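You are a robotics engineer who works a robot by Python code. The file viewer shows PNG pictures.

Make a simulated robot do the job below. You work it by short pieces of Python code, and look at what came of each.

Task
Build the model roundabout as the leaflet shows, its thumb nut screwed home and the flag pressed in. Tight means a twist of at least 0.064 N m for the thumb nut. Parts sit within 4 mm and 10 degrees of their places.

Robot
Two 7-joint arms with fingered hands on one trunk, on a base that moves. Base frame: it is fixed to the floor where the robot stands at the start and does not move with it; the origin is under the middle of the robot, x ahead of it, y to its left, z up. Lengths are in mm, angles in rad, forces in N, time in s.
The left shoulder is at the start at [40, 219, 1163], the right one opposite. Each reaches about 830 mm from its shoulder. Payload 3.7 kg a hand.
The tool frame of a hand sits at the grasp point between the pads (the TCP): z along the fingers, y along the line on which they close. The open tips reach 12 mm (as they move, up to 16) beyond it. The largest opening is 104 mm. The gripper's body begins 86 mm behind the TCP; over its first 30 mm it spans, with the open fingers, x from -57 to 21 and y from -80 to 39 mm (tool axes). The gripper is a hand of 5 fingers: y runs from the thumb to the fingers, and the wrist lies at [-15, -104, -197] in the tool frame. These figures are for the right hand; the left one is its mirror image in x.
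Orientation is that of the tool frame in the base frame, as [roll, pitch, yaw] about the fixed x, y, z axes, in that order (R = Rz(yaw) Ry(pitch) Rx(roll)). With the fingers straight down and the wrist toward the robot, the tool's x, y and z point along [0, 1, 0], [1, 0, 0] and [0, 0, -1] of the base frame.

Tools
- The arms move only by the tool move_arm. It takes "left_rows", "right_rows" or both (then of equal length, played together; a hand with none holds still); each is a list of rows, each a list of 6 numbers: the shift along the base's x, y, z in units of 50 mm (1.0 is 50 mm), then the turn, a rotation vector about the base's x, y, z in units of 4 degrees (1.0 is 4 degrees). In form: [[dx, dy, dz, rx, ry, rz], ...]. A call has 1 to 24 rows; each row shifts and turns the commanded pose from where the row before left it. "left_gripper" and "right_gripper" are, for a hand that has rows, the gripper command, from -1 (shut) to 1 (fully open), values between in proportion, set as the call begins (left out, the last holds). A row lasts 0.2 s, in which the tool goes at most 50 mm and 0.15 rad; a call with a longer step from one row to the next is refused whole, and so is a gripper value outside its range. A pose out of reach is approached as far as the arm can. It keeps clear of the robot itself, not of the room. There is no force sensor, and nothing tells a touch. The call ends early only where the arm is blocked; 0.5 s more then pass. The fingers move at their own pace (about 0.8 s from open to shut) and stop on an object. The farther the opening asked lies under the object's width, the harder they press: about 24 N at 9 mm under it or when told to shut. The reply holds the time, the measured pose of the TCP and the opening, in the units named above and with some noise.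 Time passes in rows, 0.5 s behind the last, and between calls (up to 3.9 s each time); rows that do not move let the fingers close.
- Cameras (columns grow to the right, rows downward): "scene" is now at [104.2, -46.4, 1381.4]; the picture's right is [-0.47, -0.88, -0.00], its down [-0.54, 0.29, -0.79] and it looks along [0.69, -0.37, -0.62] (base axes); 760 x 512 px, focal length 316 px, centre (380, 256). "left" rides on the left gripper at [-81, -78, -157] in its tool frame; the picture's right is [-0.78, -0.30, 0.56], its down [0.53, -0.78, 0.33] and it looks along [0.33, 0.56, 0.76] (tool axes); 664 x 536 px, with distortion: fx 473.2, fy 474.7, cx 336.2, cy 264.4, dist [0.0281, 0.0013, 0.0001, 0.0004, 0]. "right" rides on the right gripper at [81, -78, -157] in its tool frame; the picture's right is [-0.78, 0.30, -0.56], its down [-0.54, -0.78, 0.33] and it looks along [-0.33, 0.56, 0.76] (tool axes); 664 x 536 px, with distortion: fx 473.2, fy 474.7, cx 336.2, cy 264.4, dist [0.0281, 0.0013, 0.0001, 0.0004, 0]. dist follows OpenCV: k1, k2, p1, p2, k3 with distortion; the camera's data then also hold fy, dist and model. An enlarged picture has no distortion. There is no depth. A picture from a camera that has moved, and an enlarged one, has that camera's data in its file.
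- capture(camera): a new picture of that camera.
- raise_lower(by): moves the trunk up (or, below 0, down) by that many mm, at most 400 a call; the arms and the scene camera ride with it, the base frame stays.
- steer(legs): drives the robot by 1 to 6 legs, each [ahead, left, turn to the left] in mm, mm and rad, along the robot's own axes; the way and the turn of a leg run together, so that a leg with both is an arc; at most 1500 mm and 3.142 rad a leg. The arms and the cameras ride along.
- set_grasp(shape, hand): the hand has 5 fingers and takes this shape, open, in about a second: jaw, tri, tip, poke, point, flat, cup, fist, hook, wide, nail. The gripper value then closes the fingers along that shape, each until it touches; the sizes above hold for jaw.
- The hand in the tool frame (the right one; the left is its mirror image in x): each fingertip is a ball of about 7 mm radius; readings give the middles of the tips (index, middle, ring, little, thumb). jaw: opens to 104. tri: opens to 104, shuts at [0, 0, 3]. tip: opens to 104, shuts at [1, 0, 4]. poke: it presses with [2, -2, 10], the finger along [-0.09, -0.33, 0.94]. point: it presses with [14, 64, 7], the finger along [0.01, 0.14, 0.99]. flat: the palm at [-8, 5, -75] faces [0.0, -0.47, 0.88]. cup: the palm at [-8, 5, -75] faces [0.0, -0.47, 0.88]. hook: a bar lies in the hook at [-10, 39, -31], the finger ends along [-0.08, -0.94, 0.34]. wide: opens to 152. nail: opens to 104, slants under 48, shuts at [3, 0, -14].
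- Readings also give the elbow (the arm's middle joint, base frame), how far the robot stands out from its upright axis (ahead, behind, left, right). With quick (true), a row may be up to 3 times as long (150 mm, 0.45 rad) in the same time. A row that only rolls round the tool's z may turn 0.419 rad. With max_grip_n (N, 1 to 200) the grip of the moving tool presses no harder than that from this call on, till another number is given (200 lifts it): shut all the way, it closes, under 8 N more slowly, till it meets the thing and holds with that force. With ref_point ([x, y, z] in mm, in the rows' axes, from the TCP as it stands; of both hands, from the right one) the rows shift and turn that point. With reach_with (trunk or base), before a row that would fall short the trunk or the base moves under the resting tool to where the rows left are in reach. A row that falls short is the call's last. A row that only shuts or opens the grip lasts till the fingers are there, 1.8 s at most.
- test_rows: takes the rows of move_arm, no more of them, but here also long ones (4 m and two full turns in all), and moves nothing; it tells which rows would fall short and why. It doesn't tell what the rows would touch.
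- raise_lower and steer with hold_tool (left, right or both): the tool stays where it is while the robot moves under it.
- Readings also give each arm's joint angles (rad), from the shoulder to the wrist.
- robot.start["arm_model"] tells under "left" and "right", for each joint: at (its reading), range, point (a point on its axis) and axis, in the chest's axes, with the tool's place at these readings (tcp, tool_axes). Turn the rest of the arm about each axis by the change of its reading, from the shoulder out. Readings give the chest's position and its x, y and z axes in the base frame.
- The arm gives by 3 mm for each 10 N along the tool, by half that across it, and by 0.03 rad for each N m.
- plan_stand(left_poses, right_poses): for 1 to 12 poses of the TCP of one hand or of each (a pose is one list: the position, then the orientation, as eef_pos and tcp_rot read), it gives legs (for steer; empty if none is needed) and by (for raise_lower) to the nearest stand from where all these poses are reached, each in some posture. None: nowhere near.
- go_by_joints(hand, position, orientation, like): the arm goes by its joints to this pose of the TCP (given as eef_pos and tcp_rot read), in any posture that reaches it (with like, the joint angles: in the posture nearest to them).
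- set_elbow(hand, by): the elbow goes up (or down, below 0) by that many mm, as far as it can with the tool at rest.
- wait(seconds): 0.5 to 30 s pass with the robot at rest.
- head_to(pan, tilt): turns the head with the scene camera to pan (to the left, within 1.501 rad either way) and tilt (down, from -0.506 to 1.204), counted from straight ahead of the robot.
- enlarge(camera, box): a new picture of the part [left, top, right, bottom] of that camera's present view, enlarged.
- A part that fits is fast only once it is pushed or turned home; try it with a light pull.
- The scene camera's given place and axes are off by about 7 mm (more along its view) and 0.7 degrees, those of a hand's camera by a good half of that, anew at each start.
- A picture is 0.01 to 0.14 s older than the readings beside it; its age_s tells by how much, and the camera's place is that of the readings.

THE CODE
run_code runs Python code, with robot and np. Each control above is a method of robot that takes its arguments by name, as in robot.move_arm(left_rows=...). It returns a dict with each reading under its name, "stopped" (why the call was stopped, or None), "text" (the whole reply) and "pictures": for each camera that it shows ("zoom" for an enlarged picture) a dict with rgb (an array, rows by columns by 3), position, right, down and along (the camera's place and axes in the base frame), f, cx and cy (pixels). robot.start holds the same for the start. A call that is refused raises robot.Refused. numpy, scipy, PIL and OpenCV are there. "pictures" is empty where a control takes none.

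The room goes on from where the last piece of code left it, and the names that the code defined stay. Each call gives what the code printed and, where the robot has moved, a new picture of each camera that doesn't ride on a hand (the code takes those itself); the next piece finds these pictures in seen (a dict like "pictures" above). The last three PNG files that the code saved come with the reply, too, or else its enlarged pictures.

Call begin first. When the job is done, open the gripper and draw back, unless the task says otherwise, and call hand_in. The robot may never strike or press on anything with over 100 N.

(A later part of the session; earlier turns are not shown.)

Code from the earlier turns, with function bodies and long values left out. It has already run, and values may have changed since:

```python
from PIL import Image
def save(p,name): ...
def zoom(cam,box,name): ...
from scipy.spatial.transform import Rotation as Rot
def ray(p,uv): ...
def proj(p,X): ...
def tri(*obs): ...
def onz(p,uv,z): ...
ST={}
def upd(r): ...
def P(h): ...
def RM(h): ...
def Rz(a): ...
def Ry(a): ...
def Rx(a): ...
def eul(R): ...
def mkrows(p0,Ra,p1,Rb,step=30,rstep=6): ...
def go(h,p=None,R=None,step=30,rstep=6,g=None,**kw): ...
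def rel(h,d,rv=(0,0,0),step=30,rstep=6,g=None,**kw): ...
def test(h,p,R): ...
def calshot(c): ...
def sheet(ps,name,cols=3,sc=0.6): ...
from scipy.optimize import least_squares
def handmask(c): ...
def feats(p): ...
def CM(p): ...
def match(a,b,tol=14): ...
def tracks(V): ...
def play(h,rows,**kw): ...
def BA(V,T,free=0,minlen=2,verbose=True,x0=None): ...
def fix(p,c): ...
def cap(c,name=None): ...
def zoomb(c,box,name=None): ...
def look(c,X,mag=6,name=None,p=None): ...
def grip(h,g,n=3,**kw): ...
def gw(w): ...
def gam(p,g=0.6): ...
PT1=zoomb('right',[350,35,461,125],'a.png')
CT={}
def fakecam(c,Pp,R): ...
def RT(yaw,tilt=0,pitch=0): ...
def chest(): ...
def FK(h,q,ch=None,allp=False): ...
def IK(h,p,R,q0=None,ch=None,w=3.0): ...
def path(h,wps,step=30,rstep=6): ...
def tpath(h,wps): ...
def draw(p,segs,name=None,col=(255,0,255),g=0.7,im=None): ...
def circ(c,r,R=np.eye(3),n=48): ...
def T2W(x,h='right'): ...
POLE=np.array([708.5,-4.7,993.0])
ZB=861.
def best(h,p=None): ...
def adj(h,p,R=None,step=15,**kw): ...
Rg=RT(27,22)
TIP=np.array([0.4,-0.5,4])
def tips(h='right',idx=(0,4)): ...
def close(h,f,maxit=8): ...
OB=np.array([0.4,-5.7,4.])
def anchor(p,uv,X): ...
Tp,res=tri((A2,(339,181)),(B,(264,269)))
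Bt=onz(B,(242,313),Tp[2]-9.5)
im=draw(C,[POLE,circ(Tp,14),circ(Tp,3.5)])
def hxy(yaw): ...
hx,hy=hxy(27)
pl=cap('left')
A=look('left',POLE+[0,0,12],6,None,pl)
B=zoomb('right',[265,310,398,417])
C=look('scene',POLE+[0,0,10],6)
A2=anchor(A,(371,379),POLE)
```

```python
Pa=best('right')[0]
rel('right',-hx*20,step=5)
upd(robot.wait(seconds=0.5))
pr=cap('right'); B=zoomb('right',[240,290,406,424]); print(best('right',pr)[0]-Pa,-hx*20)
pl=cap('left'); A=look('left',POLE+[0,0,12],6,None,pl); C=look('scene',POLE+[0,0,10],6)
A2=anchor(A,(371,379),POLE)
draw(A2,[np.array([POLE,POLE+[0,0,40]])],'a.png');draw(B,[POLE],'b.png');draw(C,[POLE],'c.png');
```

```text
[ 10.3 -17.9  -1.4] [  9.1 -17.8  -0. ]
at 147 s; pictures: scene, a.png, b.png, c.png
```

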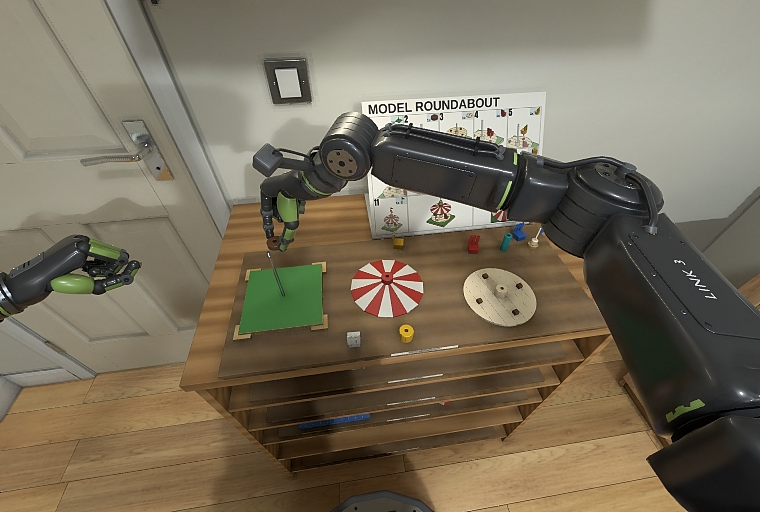

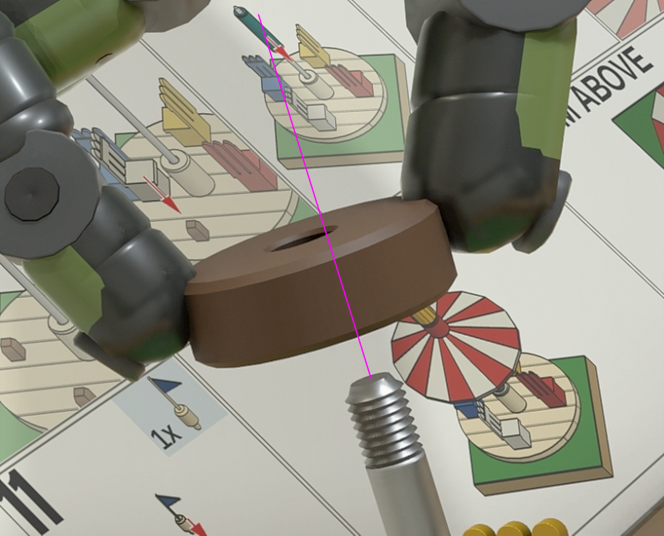

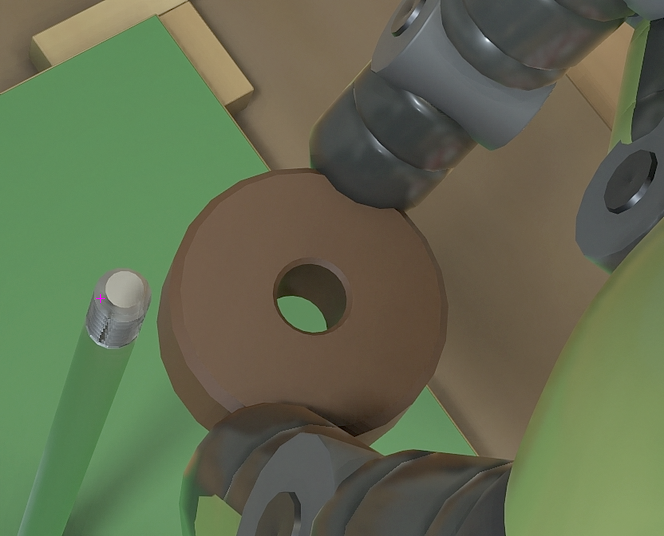

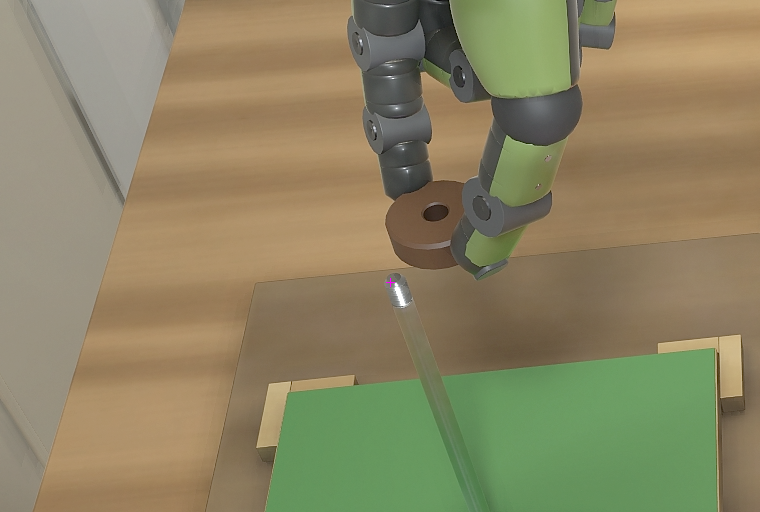

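```python
print(tri((B,(125,289)),(A,(371,379)),(C,(395,277)),(PT1,(371,235))))
print(tri((B,(125,289)),(A,(371,379))))
POLE=np.array([709.5,-6.,993.])
def offs(views,X=None):
    X=POLE if X is None else X
    T_,res=tri(*[(anchor(p,t,X),o) for p,t,o in views]); print('offset',T_-X,'res',res); return T_-X
d=offs([(A,(371,379),(304,238)),(B,(125,289),(312,295)),(C,(395,277),(435.5,211.5))])
d2=offs([(A,(371,379),(304,238)),(B,(125,289),(312,295))])
Bt=onz(anchor(B,(125,289),POLE),(295,331),POLE[2]+d[2]-9.5)-POLE; print(Bt)
```

```text
(array([710.2,  -5.8, 992.6]), [1.0, 1.5, 0.6, 0.5])
(array([710. ,  -5.9, 992.5]), [1.3, 1.3])
offset [  8.2 -15.   13.8] res [0.1, 0.1, 0.1]
offset [  8.2 -15.2  13.8] res [0.1, 0.1]
[  8.5 -15.4   4.3]
at 147 s; pictures: none, as the robot has not moved
```

```python
rel('right',[-8.4,15.2,0],step=5)
rel('right',[0,0,-3.5],step=5)
upd(robot.wait(seconds=0.5))
def three(X=None,box=[265,310,398,417]):
    X=POLE+[0,0,12] if X is None else X
    return look('left',X,6),zoomb('right',box),look('scene',X,6)
A,B,C=three()
draw(anchor(A,(371,379),POLE),[np.array([POLE,POLE+[0,0,40]])],'a.png');draw(B,[],'b.png');
```

```text
at 150 s; pictures: scene, a.png, b.png
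```

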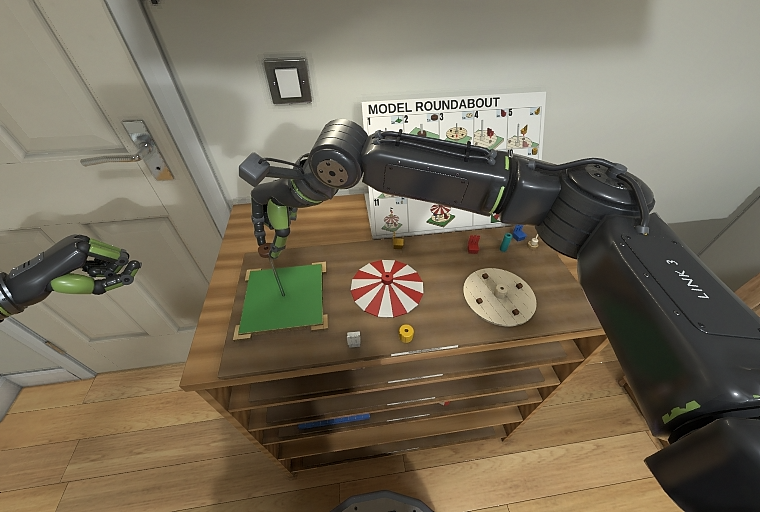

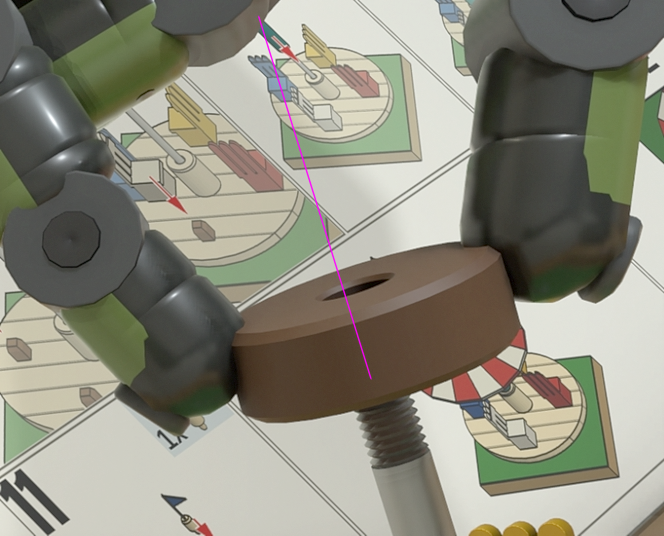

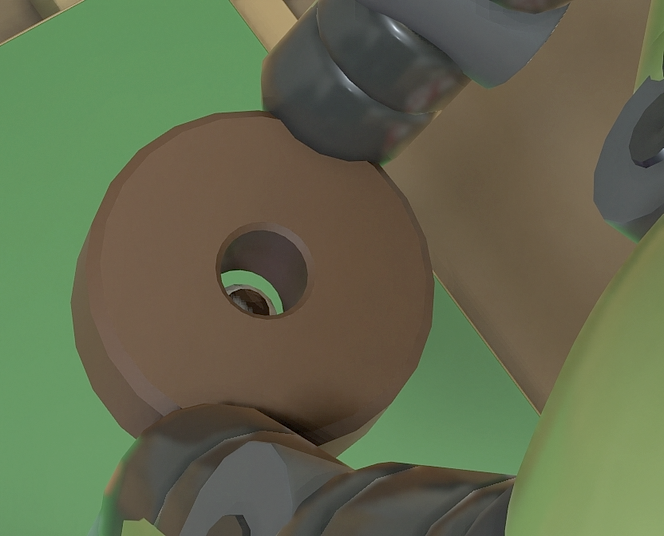

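```python
rel('right',hy*0.3+[0,0,-14],step=3)
B1=zoomb('right',[265,310,398,417]); print(P('right'))
save(B1,'a.png')
```

```text
[719.2  -7.  991.4]
at 151 s; pictures: scene, a.png
```

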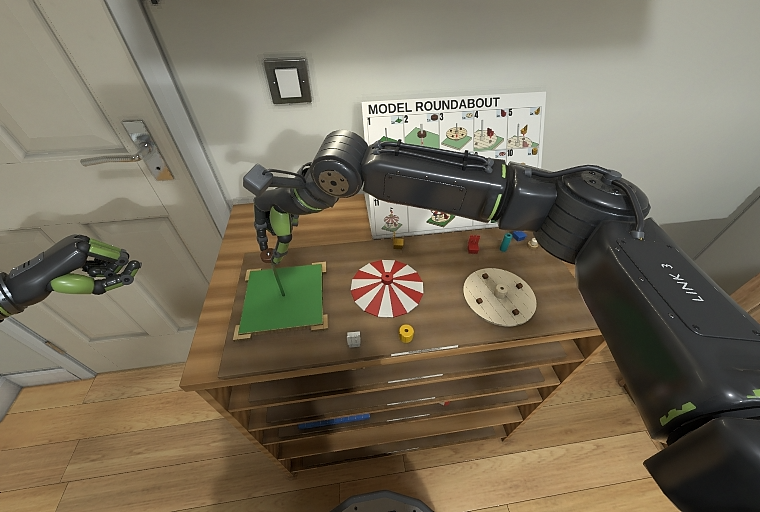

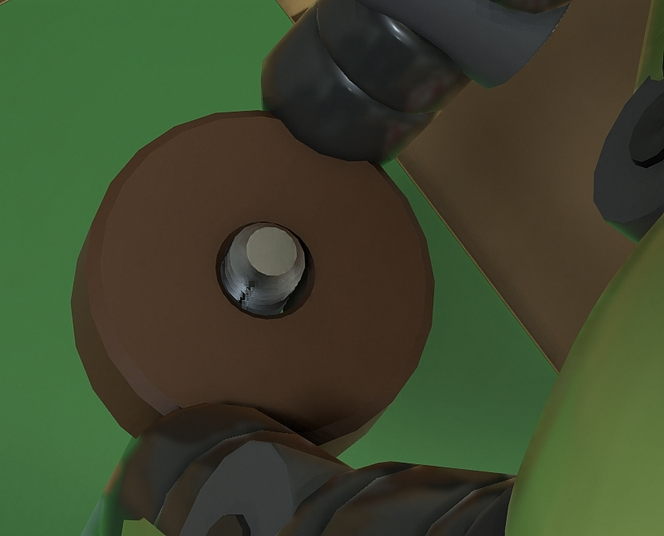

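```python
rel('right',[0,0,-55],step=6)
B1=zoomb('right',[265,310,398,417]); print(P('right'))
a=look('left',POLE-[0,0,20],2.5); b=look('scene',POLE-[0,0,20],4)
sheet([B1,a,b],'a.png',3,0.7)
```

```text
[717.5  -6.6 936.4]
at 153 s; pictures: scene, a.png
```

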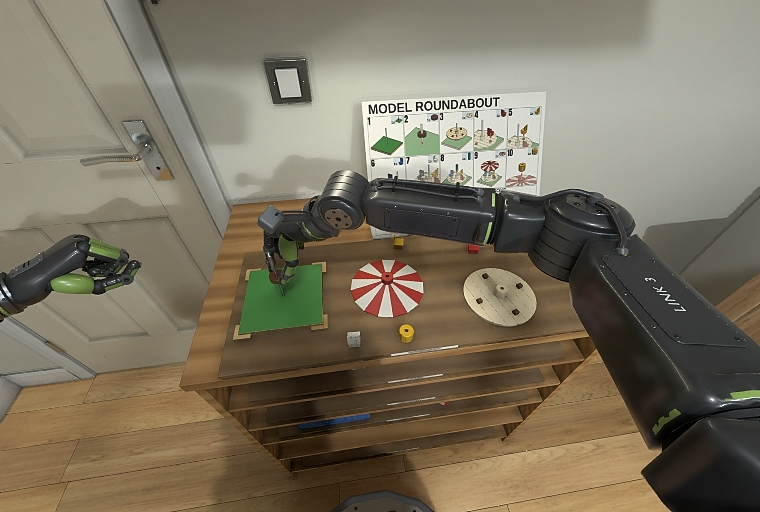

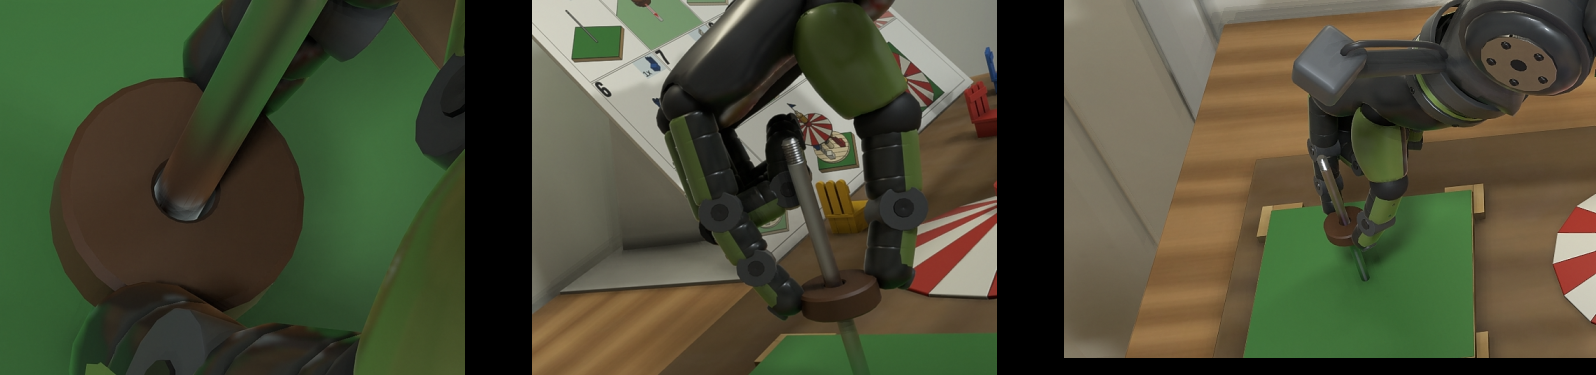

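```python
rel('right',[0,0,-46],step=6)
B1=zoomb('right',[265,310,398,417]); print(P('right'))
a=look('left',POLE-[0,0,110],5); b=cap('right')
sheet([B1,a,b],'a.png',3,0.75)
```

```text
[716.9  -7.  890. ]
at 155 s; pictures: scene, a.png
```

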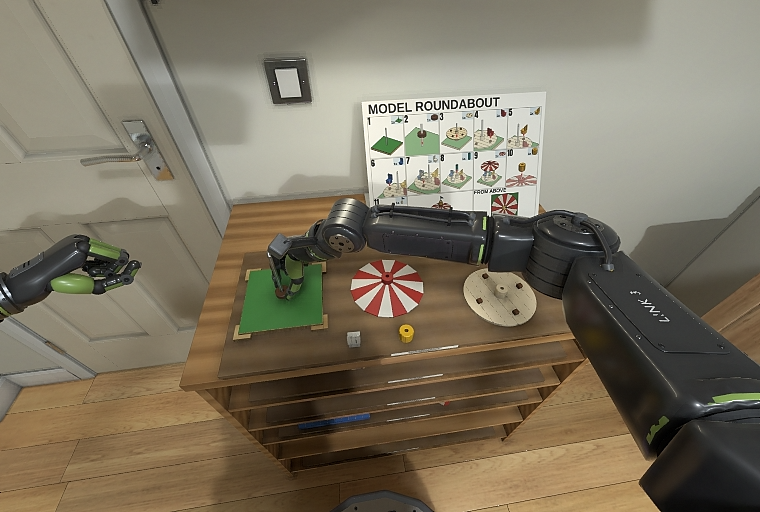

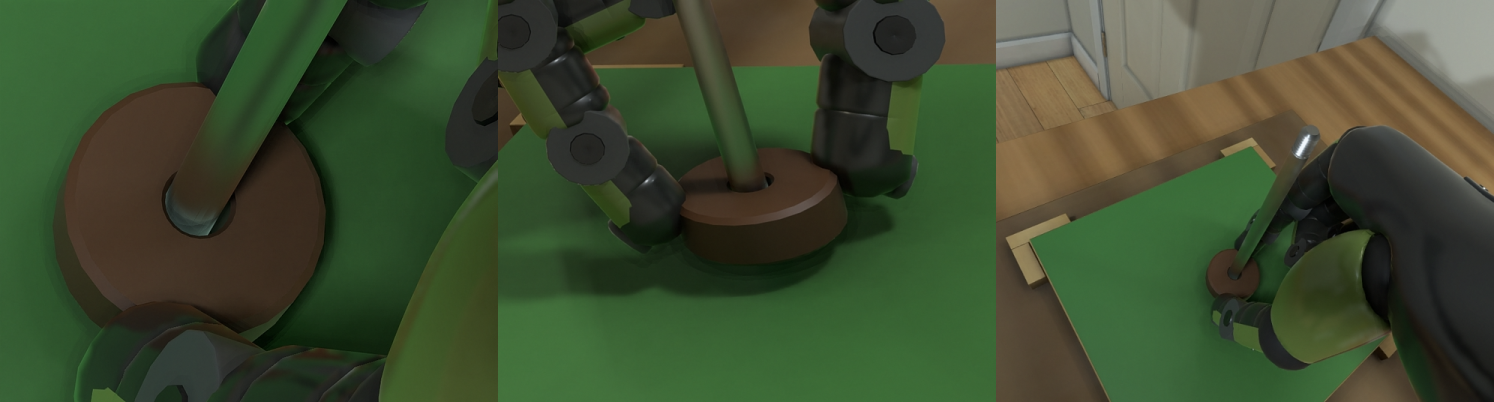

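```python
rel('right',hx*0.6+[0,0,-5.5],step=2)
a=look('left',POLE-[0,0,110],5); print(P('right'))
grip('right',gw(42),max_grip_n=200)
rel('right',[0,0,15],step=5)
rel('right',-hx*40+[0,0,125],step=20)
b=look('left',POLE-[0,0,110],5)
sheet([a,b],'a.png',2,0.9)
```

```text
[716.8  -6.1 886.7]
at 161 s; pictures: scene, a.png
```

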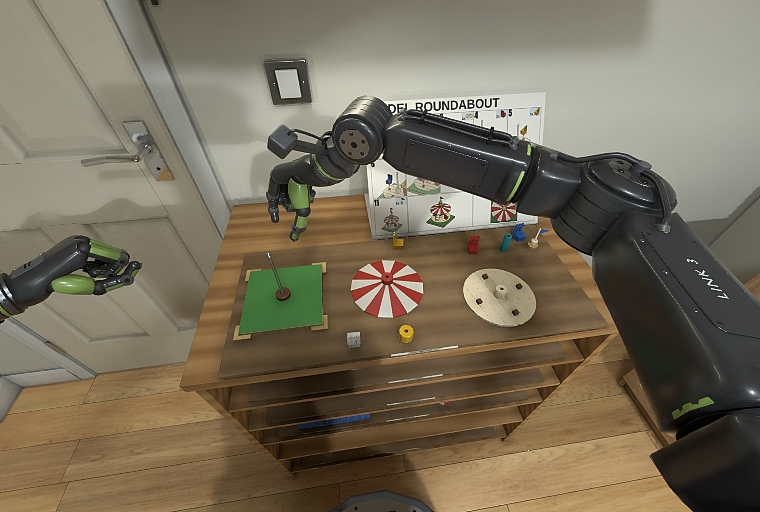

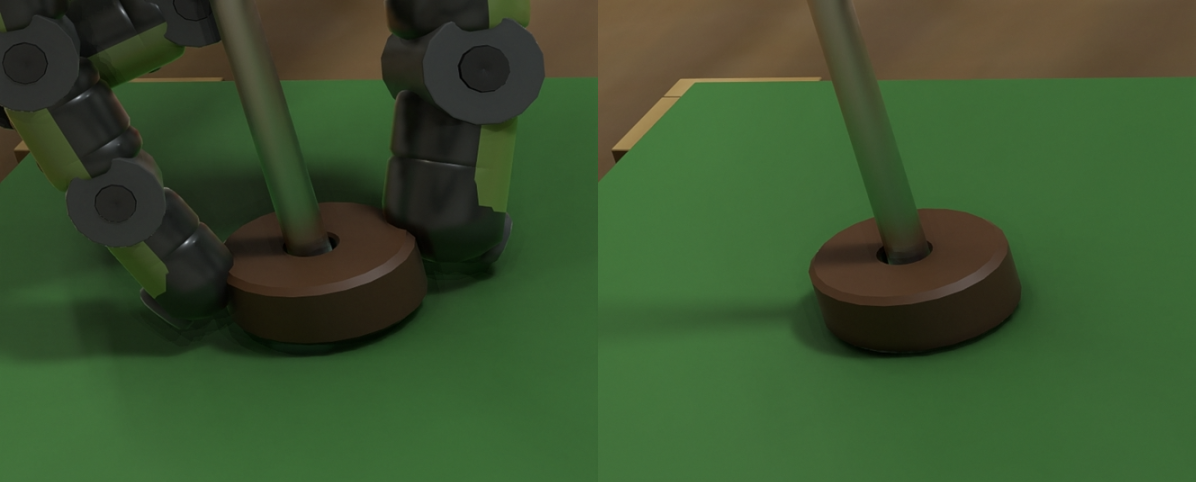

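```python
go('right',[620,-250,1020],RT(20,10))
go('right',[590,-430,960],RT(0,10))
upd(robot.wait(seconds=0.5))
pr=cap('right','c.png'); D1=look('right',[602,-412,880],2,'a.png',pr); D1s=look('scene',[602,-412,880],6,'b.png')
print(ST['right_joint angles'])
```

```text
[1.471, 1.456, -1.487, 2.051, 1.372, -0.922, 0.583]
at 166 s; pictures: scene, c.png, a.png, b.png
```

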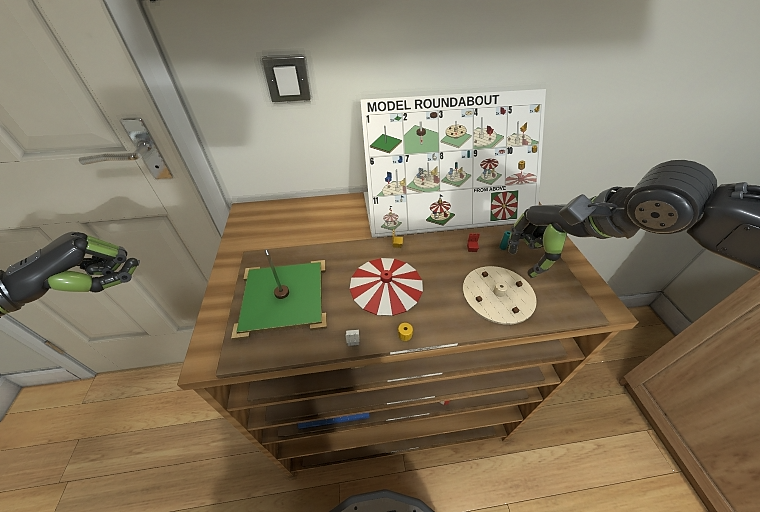

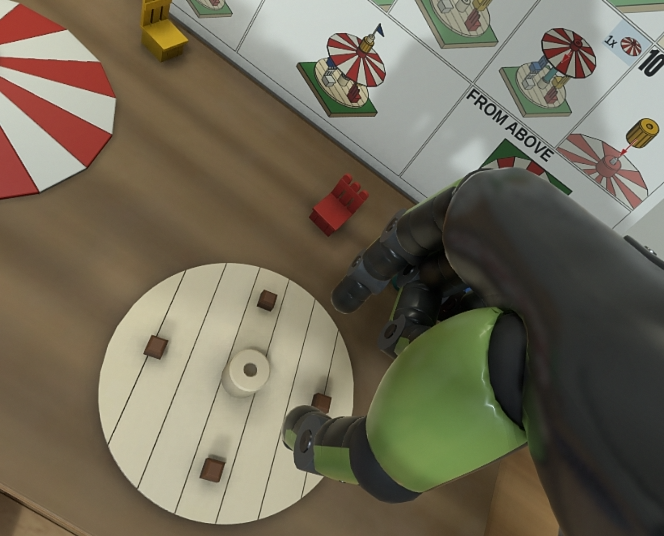

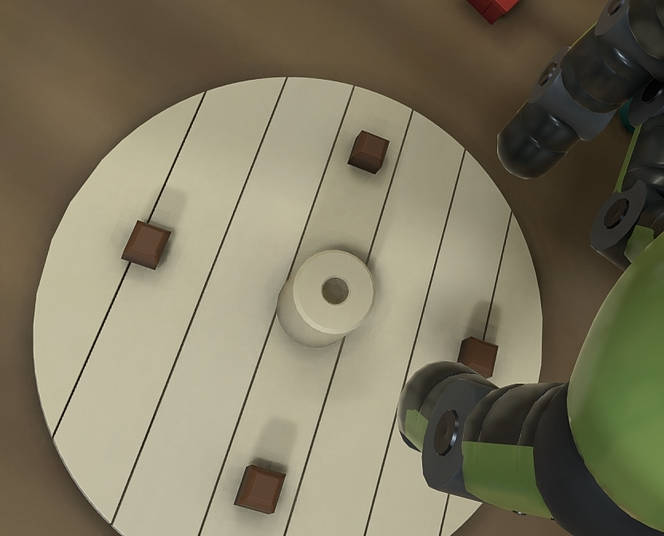

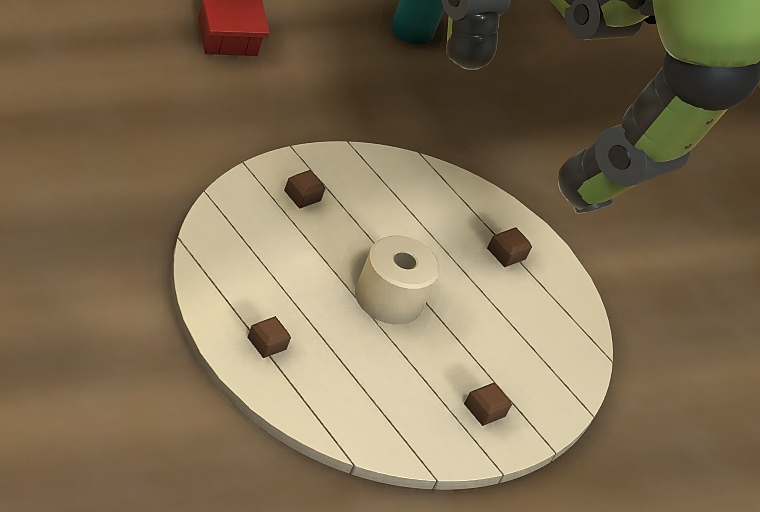

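```python
H,res=tri((D1,(335,291)),(D1s,(405,261))); print('hub top',H,res)
pg=[]
for a,b in(((370,147),(306,184)),((147,241),(271,332)),((262,485),(490,399)),((481,355),(512,242))):
    X,res=tri((D1,a),(D1s,b)); pg.append(X); print(X,res,np.linalg.norm((X-H)[:2]),np.degrees(np.arctan2(*(X-H)[1::-1])))
for a,b in(((205,92),(178,238)),((53,437),(353,467)),((287,77),(205,191)),((112,523),(437,481))):
    X,res=tri((D1,a),(D1s,b)); print('rim',X,res,np.linalg.norm((X-H)[:2]))
print('hub dia',np.linalg.norm(onz(D1,(293,291),H[2]-1)-onz(D1,(375,291),H[2]-1)),'hole',np.linalg.norm(onz(D1,(322,291),H[2])-onz(D1,(348,291),H[2])))
SR1=look('right',[731,-423,875],6,'a.png',pr); SR1s=look('scene',[731,-440,875],6,'b.png'); SY1=look('right',[791,-263,875],6,'c.png',pr)
```

```text
hub top [ 594.8 -414.7  886.1] [0.6, 0.6]
[ 642.  -409.1  873.9] [0.7, 0.7] 47.57715574144641 6.729095288945308
[ 590.1 -367.1  872.8] [0.7, 0.7] 47.78516449646992 95.59632041161191
[ 548.  -419.8  871.8] [1.0, 1.0] 47.004706923717194 -173.7981405870429
[ 600.2 -462.6  872.4] [0.8, 0.8] 48.16953973552358 -83.45879939658933
rim [ 637.8 -360.2  866.7] [0.4, 0.4] 69.45904301402982
rim [ 541.7 -370.4  864.8] [0.6, 0.6] 69.12612681710026
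rim [ 653.8 -378.5  867.3] [0.5, 0.5] 69.23631206970066
rim [ 529.6 -391.7  865.6] [0.7, 0.7] 69.07158320511007
hub dia 21.65730135192536 hole 6.84246001272001
at 166 s; pictures: a.png, b.png, c.png
```

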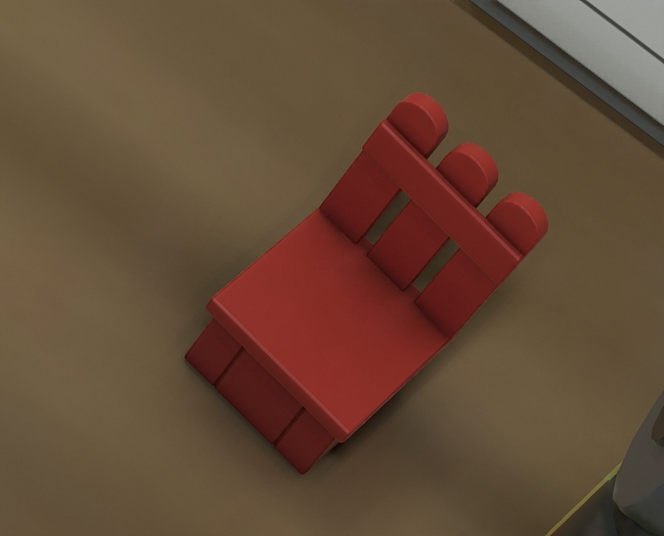

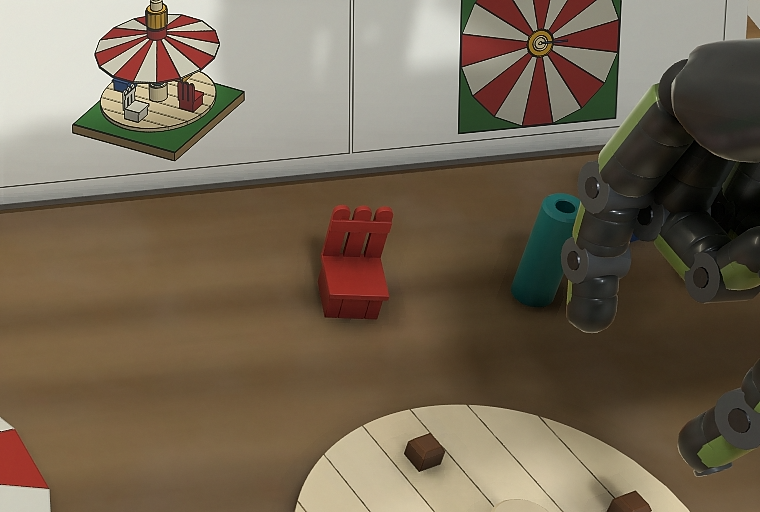

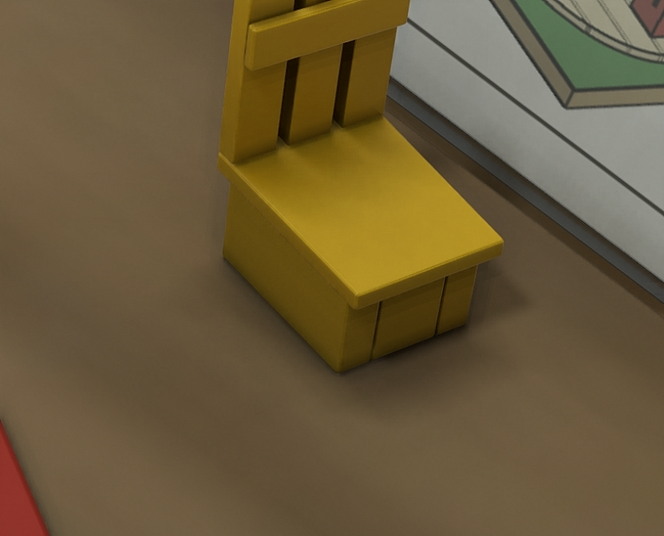

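```python
pts={'plate FL':((214,296),(323,293)),'plate FR':((347,431),(388,295)),'plate BL':((320,209),(324,257)),'plate BR':((449,337),(382,259)),'foot FL':((185,356),(325,317)),'foot FR':((304,474),(378,319)),'top mid':((477,150),(364,208)),'bar L':((385,122),(330,221)),'bar R':((523,258),(392,223))}
Q={}
for k,(a,b) in pts.items():
    Q[k],res=tri((SR1,a),(SR1s,b)); print(k,Q[k],res)
c=(Q['plate FL']+Q['plate FR'])/2; w=Q['plate FL']-Q['plate FR']; print(np.linalg.norm(w),np.degrees(np.arctan2(w[1],w[0])))
w[2]=0;w/=np.linalg.norm(w); f=np.array([w[1],-w[0],0])
for k in Q: print(k,np.array([(Q[k]-c)@f,(Q[k]-c)@w,Q[k][2]-ZB]))
```

```text
plate FL [ 720.7 -412.1  872.5] [0.1, 0.1]
plate FR [ 708.8 -431.1  877.6] [0.2, 0.2]
plate BL [ 734.6 -418.5  877.5] [0.6, 0.6]
plate BR [ 726.4 -437.9  878.7] [0.7, 0.7]
foot FL [ 717.7 -413.2  863.2] [0.5, 0.5]
foot FR [ 710.8 -431.4  863.5] [0.5, 0.5]
top mid [ 731.2 -427.5  902.6] [0.5, 0.5]
bar L [ 736.7 -418.7  893.5] [0.4, 0.4]
bar R [ 727.1 -438.3  895.9] [0.5, 0.5]
23.010890400519234 57.9758010874453
plate FL [ 0.  11.2 11.5]
plate FR [  0.  -11.2  16.6]
plate BL [15.2 13.2 16.5]
plate BR [18.5 -7.7 17.7]
foot FL [-2.   8.7  2.2]
foot FR [  1.8 -10.4   2.5]
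top mid [17.1  3.7 41.6]
bar L [17.1 14.1 32.5]
bar R [19.4 -7.6 34.9]
at 166 s; pictures: none, as the robot has not moved
```

```python
for psi,tl,sg in((-9,-15,1),(10,-15,1),(36,-15,1),(81,-15,1),(126,-15,1),(-9,0,-1),(36,0,-1),(81,0,-1),(-50,0,-1)):
    hx_,hy_=hxy(psi); p=np.r_[POLE[:2],925]+sg*48*hx_+sg*10*hy_
    q,e,m=IK('right',p,RT(psi,tl),q0=[1.5,0.5,-1.5,1.8,1.3,-1.2,1.4-np.radians(psi)]); print(psi,tl,p,np.round(q,2).tolist(),round(e,1),round(m,2))
for n,p,psi in(('red',[733,-428,898],-24),('yel',[793,-252,898],81),('blue',[748,-545,898],30),('white',[575,-111,898],-9)):
  for tl in(0,-15):
    q,e,m=IK('right',np.array(p),RT(psi,tl),q0=[1.5,1,-1.5,1.8,1.3,-1.2,1-np.radians(psi)]); print(n,tl,np.round(q,2).tolist(),round(e,1),round(m,2))
```

```text
-9 -15 [726.9  39.8 925. ] [1.49, -0.39, -1.61, 0.93, 0.83, -1.59, 1.27] 0.3 0.01
10 -15 [711.  43. 925.] [1.51, -0.24, -1.65, 1.22, 0.85, -1.45, 1.14] 0.1 0.16
36 -15 [689.4  38.7 925. ] [1.51, -0.05, -1.65, 1.49, 0.87, -1.22, 0.84] 0.0 0.35
81 -15 [663.7  11.4 925. ] [1.39, 0.2, -1.48, 1.61, 1.26, -0.95, -0.21] 0.0 0.61
126 -15 [664.8 -26.1 925. ] [1.29, 0.16, -1.26, 1.26, 1.8, -1.34, -1.43] 0.0 0.56
-9 0 [692.1 -51.8 925. ] [1.61, 0.11, -1.75, 1.64, 0.95, -1.41, 1.65] 0.0 0.51
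36 0 [729.6 -50.7 925. ] [1.46, 0.25, -1.54, 1.48, 1.14, -0.99, 0.55] 0.0 0.66
81 0 [755.3 -23.4 925. ] [1.37, -0.0, -1.27, 0.84, 1.67, -1.19, -0.82] 0.0 0.4
-50 0 [666.3 -29.2 925. ] [1.74, -0.21, -1.89, 1.36, 1.32, -1.68, 2.29] 0.0 0.2
red 0 [1.47, 0.91, -1.64, 1.59, 0.91, -1.1, 1.16] 0.0 0.91
red -15 [1.53, 0.77, -1.73, 1.54, 0.84, -1.31, 1.14] 0.0 0.7
yel 0 [1.36, 0.22, -1.16, 0.49, 1.79, -1.41, -1.38] 0.1 0.46
yel -15 [1.28, 0.47, -1.22, 1.03, 1.73, -1.11, -1.24] 0.0 0.88
blue 0 [1.26, 0.84, -1.14, 0.78, 1.77, -1.12, -0.88] 0.0 0.74
blue -15 [1.28, 0.99, -1.33, 1.15, 1.59, -0.83, -0.67] 0.0 1.12
white 0 [1.59, 0.32, -1.83, 2.17, 0.83, -1.57, 1.95] 0.0 0.34
white -15 [1.76, 0.09, -1.98, 2.03, 1.06, -1.61, 1.94] 0.0 0.4
at 166 s; pictures: none, as the robot has not moved
```

```python
Rg=RT(42.3,22)
go('right',H+[0,0,45],Rg,g=gw(40))
upd(robot.wait(seconds=0.5))
pr=cap('right'); a=look('right',H,3.5,None,pr)
draw(a,[circ(H,3.5),circ(H,10.3)]+tips(),'a.png');
```

```text
at 168 s; pictures: scene, a.png
```

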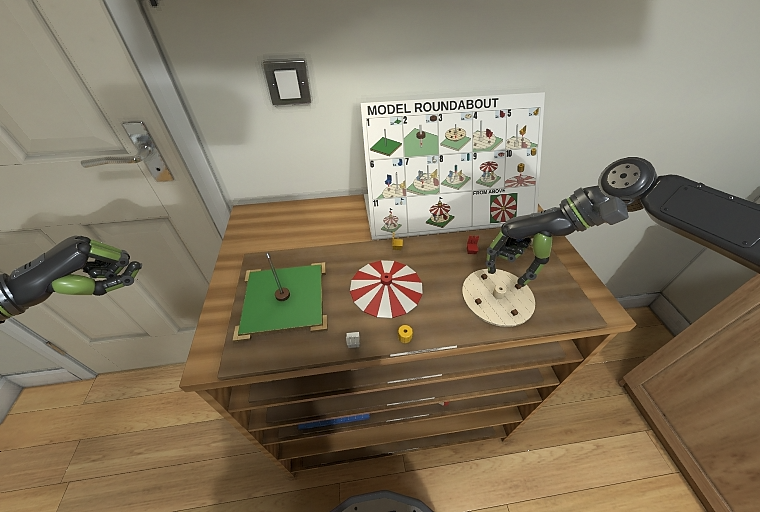

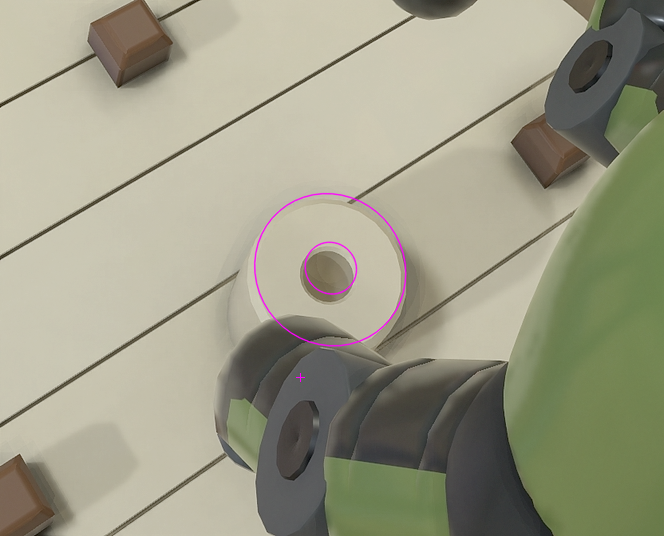

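```python
H=onz(a,(326,276),886.); print(H)
tgt=H-[0,0,7.5]-Rg@TIP
adj('right',tgt+[0,0,10],Rg,step=10); adj('right',tgt,Rg,step=5)
upd(robot.wait(seconds=0.5))
pr=cap('right'); a=zoomb('right',[240,270,430,423]); print(best('right',pr)[0]-tgt)
draw(a,[circ(H,3.5),np.array(tips())]+tips(),'a.png'); look('scene',H,6,'b.png');
```

```text
[ 593.7 -415.3  886. ]
[ 2.2  0.1 -0.8]
at 171 s; pictures: scene, a.png, b.png
```

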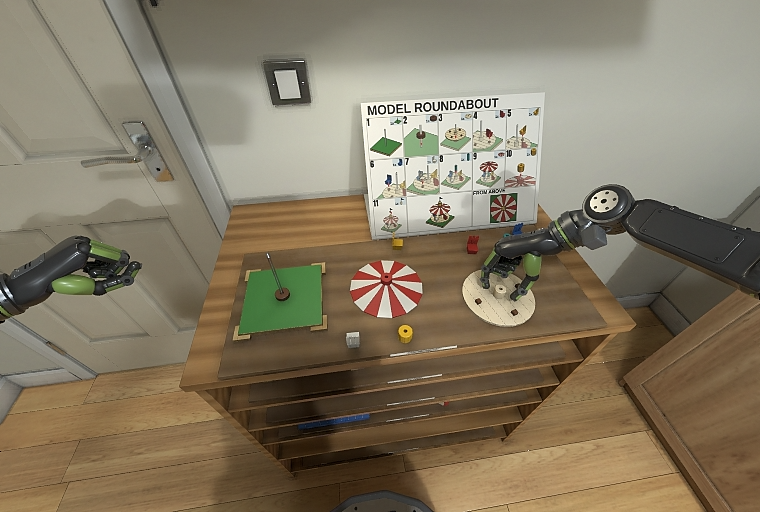

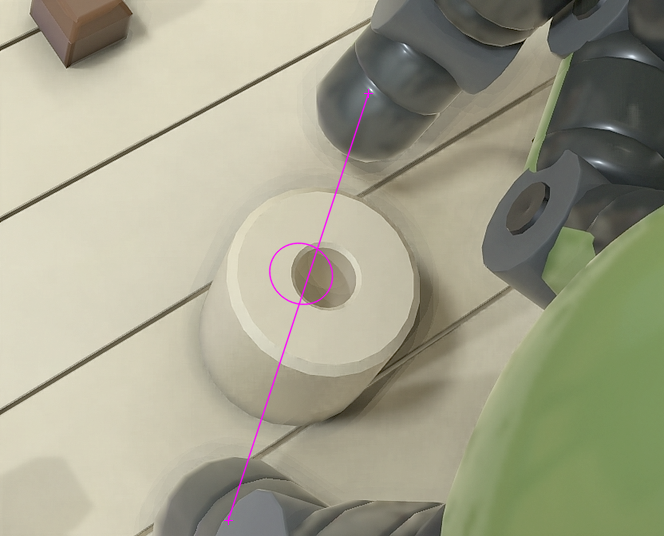

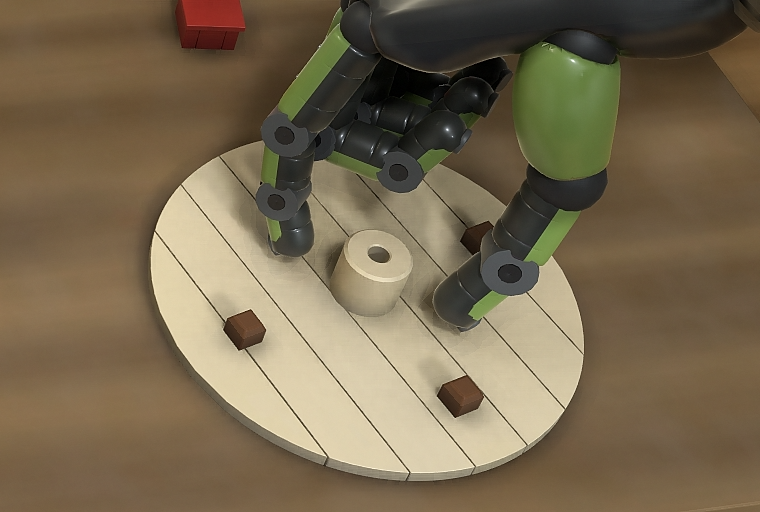

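```python
def toolcam(p,Pp=None,R=None,h='right'):
    q=dict(p); Pp=np.zeros(3) if Pp is None else Pp; R=np.eye(3) if R is None else R
    q['position']=Pp+R@CT[h][0]; q['right'],q['down'],q['along']=(R@CT[h][1]).T; return q
Pb,Rb=best('right')
at=toolcam(a,Pb,Rb); Hh=onz(at,(324,276),886); hx,hy=hxy(42.3)
d=Hh-(Pb+Rb@TIP); print(d@hx,d@hy,d[2])
# true index ball centre in tool frame
o,dd=ray(toolcam(a),(372,106)); print(o+dd*(4-o[2])/dd[2],ST['right_fingertips'][0])
rel('right',hx*(d@hx)+hy*(d@hy)*0.8,step=2)
b=zoomb('right',[240,270,430,423])
close('right',10)
c=zoomb('right',[240,270,430,423])
rel('right',[0,0,6],step=2); upd(robot.wait(seconds=1))
d_=zoomb('right',[240,270,430,423]); look('scene',H,6,'b.png'); print(ST['right_fingertips'])
sheet([b,c,d_],'a.png',3,0.7)
```

```text
-0.6095601796662904 -0.8796776755339074 8.29096280032536
[ 0.  25.5  4. ] [0.0, 27.3, 4.4]
grip 18.3 tips [-0.1, 14.4, 4.0] [-8.0, -3.0, -57.7] [0.7, -16.0, 2.3]
[[-0.1, 14.4, 4.0], [-7.4, -1.8, -58.5], [-25.3, -5.0, -65.3], [-36.5, -6.4, -71.2], [0.7, -16.0, 2.3]]
at 176 s; pictures: scene, b.png, a.png
```

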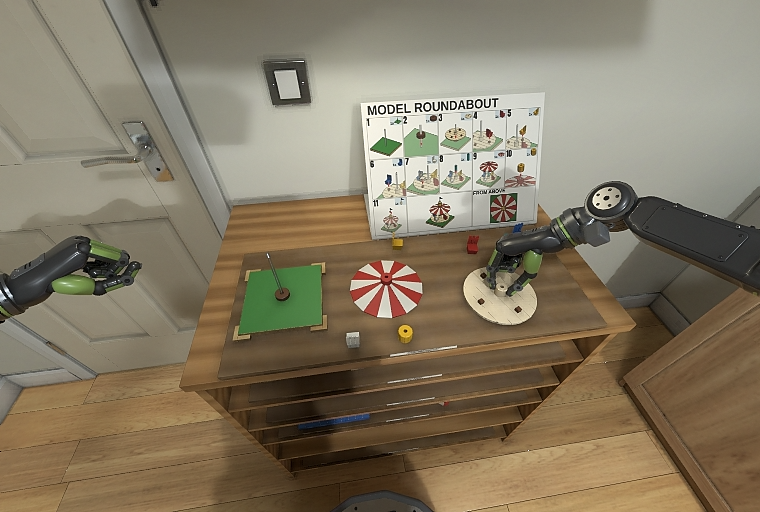

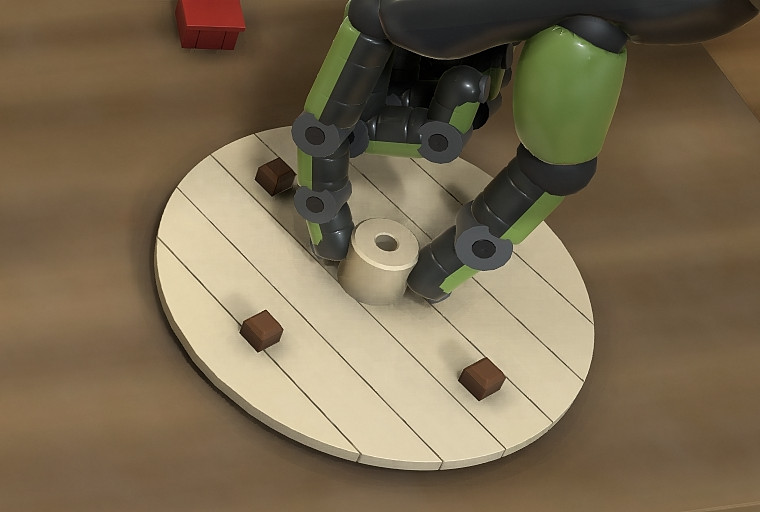

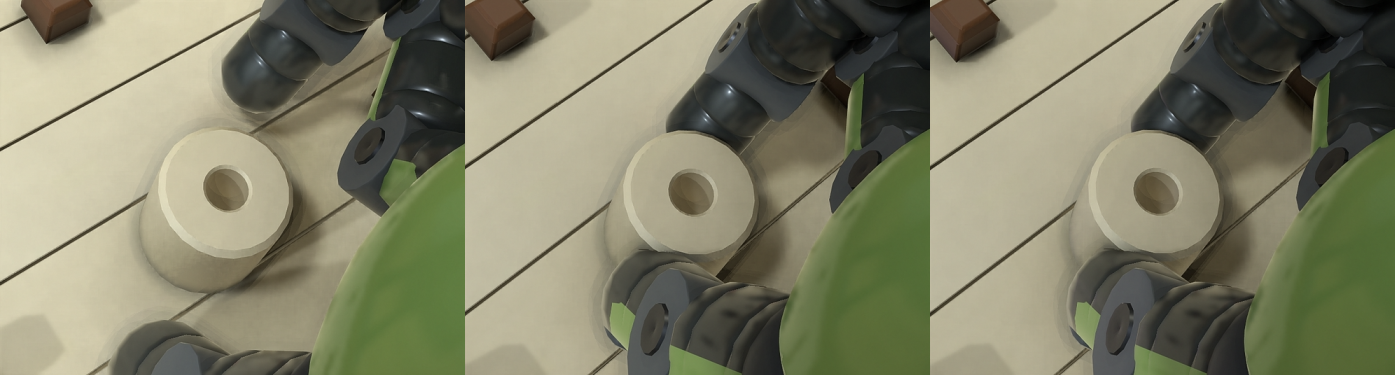

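```python
rel('right',[0,0,150],step=12)
Rg=RT(21,22)
go('right',POLE+[0,0,45]-Rg@np.array([0.4,-0.8,4]),Rg,step=20,rstep=3)
upd(robot.wait(seconds=1))
print(ST['right_fingertips'],P('right'))
pl=cap('left'); A=look('left',POLE+[0,0,10],2,'a.png',pl); B=cap('right','b.png'); C=look('scene',POLE+[0,0,0],4,'c.png')
```

```text
[[-0.1, 14.4, 4.0], [-7.4, -1.8, -58.5], [-25.0, -4.2, -65.0], [-36.5, -6.4, -71.2], [-0.3, -15.4, 2.7]] [ 711.8   -7.5 1040.6]
at 185 s; pictures: scene, a.png, b.png, c.png
```

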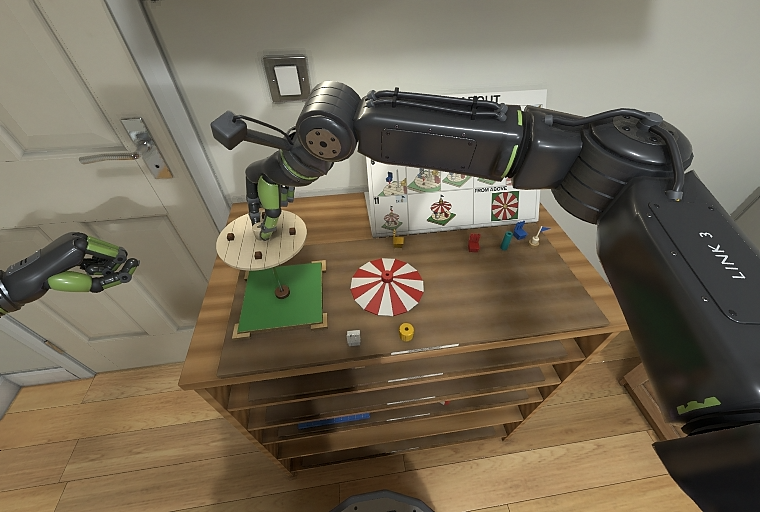

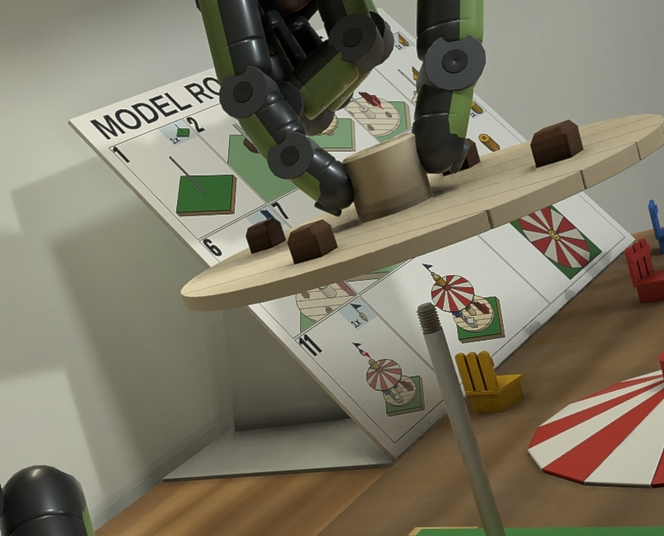

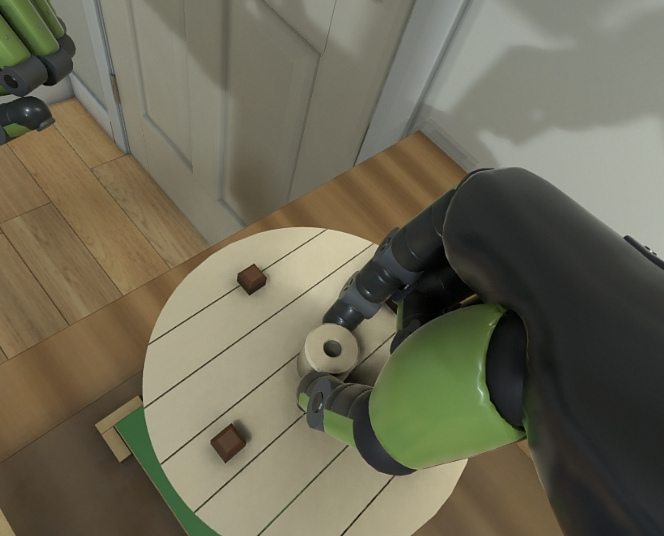

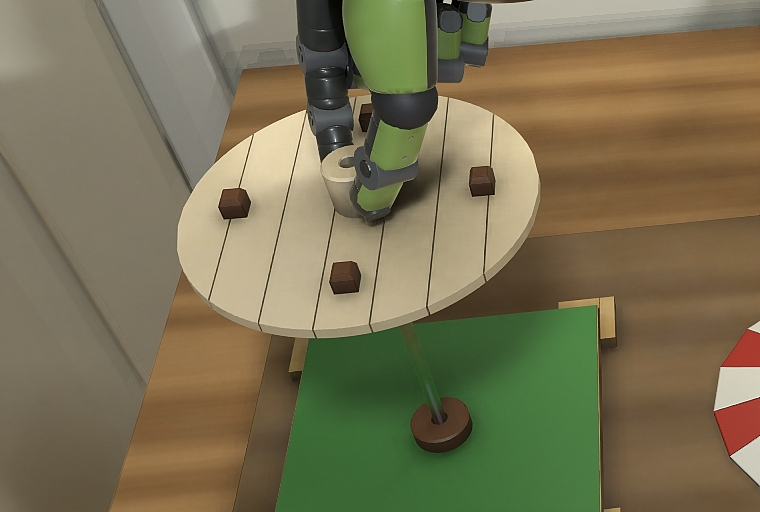

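```python
def fitpts(obs,c0,R0_,free=(1,1,1,1,1,1),verbose=True):
    # obs: list of (picture, model point, pixel)
    fr=np.array(free,bool)
    def un(x):
        y=np.zeros(6);y[fr]=x; return np.array(c0)+y[:3],Rot.from_rotvec(np.radians(y[3:])).as_matrix()@R0_
    def f(x):
        c,R=un(x); return np.concatenate([(proj(p,c+R@np.array(m,float))-uv)*np.linalg.norm(c-p['position'])/p['f'] for p,m,uv in obs])
    s=least_squares(f,np.zeros(fr.sum())); c,R=un(s.x)
    if verbose: print('centre',c,'tilt(x,y deg of up)',np.degrees(R[:2,2]),'yaw',round(np.degrees(np.arctan2(R[1,0],R[0,0])),1),'res mm',np.round(np.linalg.norm(s.fun.reshape(-1,2),axis=1),2).tolist())
    return c,R
A2=anchor(A,(425,305),POLE); C2=anchor(C,(439,418),POLE-[0,0,110])
obs=[(A2,(0,48,12),(310,227)),(A2,(48,0,12),(265,223)),(A2,(-48,0,12),(556,128)),(A2,(0,0,25),(379,148)),(C2,(0,48,12),(232,196)),(C2,(-48,0,12),(344,269)),(C2,(0,-48,12),(481,174)),(C2,(0,0,25),(346,162))]
c,R=fitpts(obs,POLE+[0,0,28],Rz(-9)); print(c-POLE)
def deckm(c,R):
    o=[circ(c+R@[0,0,5],70,R,96),circ(c,70,R,96),circ(c+R@[0,0,24.3],11,R),circ(c+R@[0,0,5],11,R),circ(c+R@[0,0,25],3.5,R)]
    for m in((48,0),(-48,0),(0,48),(0,-48)):
        for z in(5,11.3): o.append(c+(np.array([[4,4,0],[4,-4,0],[-4,-4,0],[-4,4,0],[4,4,0]])+[m[0],m[1],z])@R.T)
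    return o
AX=[np.array([POLE-[0,0,120],POLE+[0,0,60]])]
draw(A2,deckm(c,R)+AX,'a.png');draw(C2,deckm(c,R)+AX,'b.png');
```

```text
centre [ 709.    -7.3 1020.4] tilt(x,y deg of up) [ 0.1 -0.9] yaw -7.9 res mm [0.49, 1.06, 0.39, 1.84, 0.64, 0.72, 0.09, 1.41]
[-0.5 -1.3 27.4]
at 185 s; pictures: a.png, b.png
```

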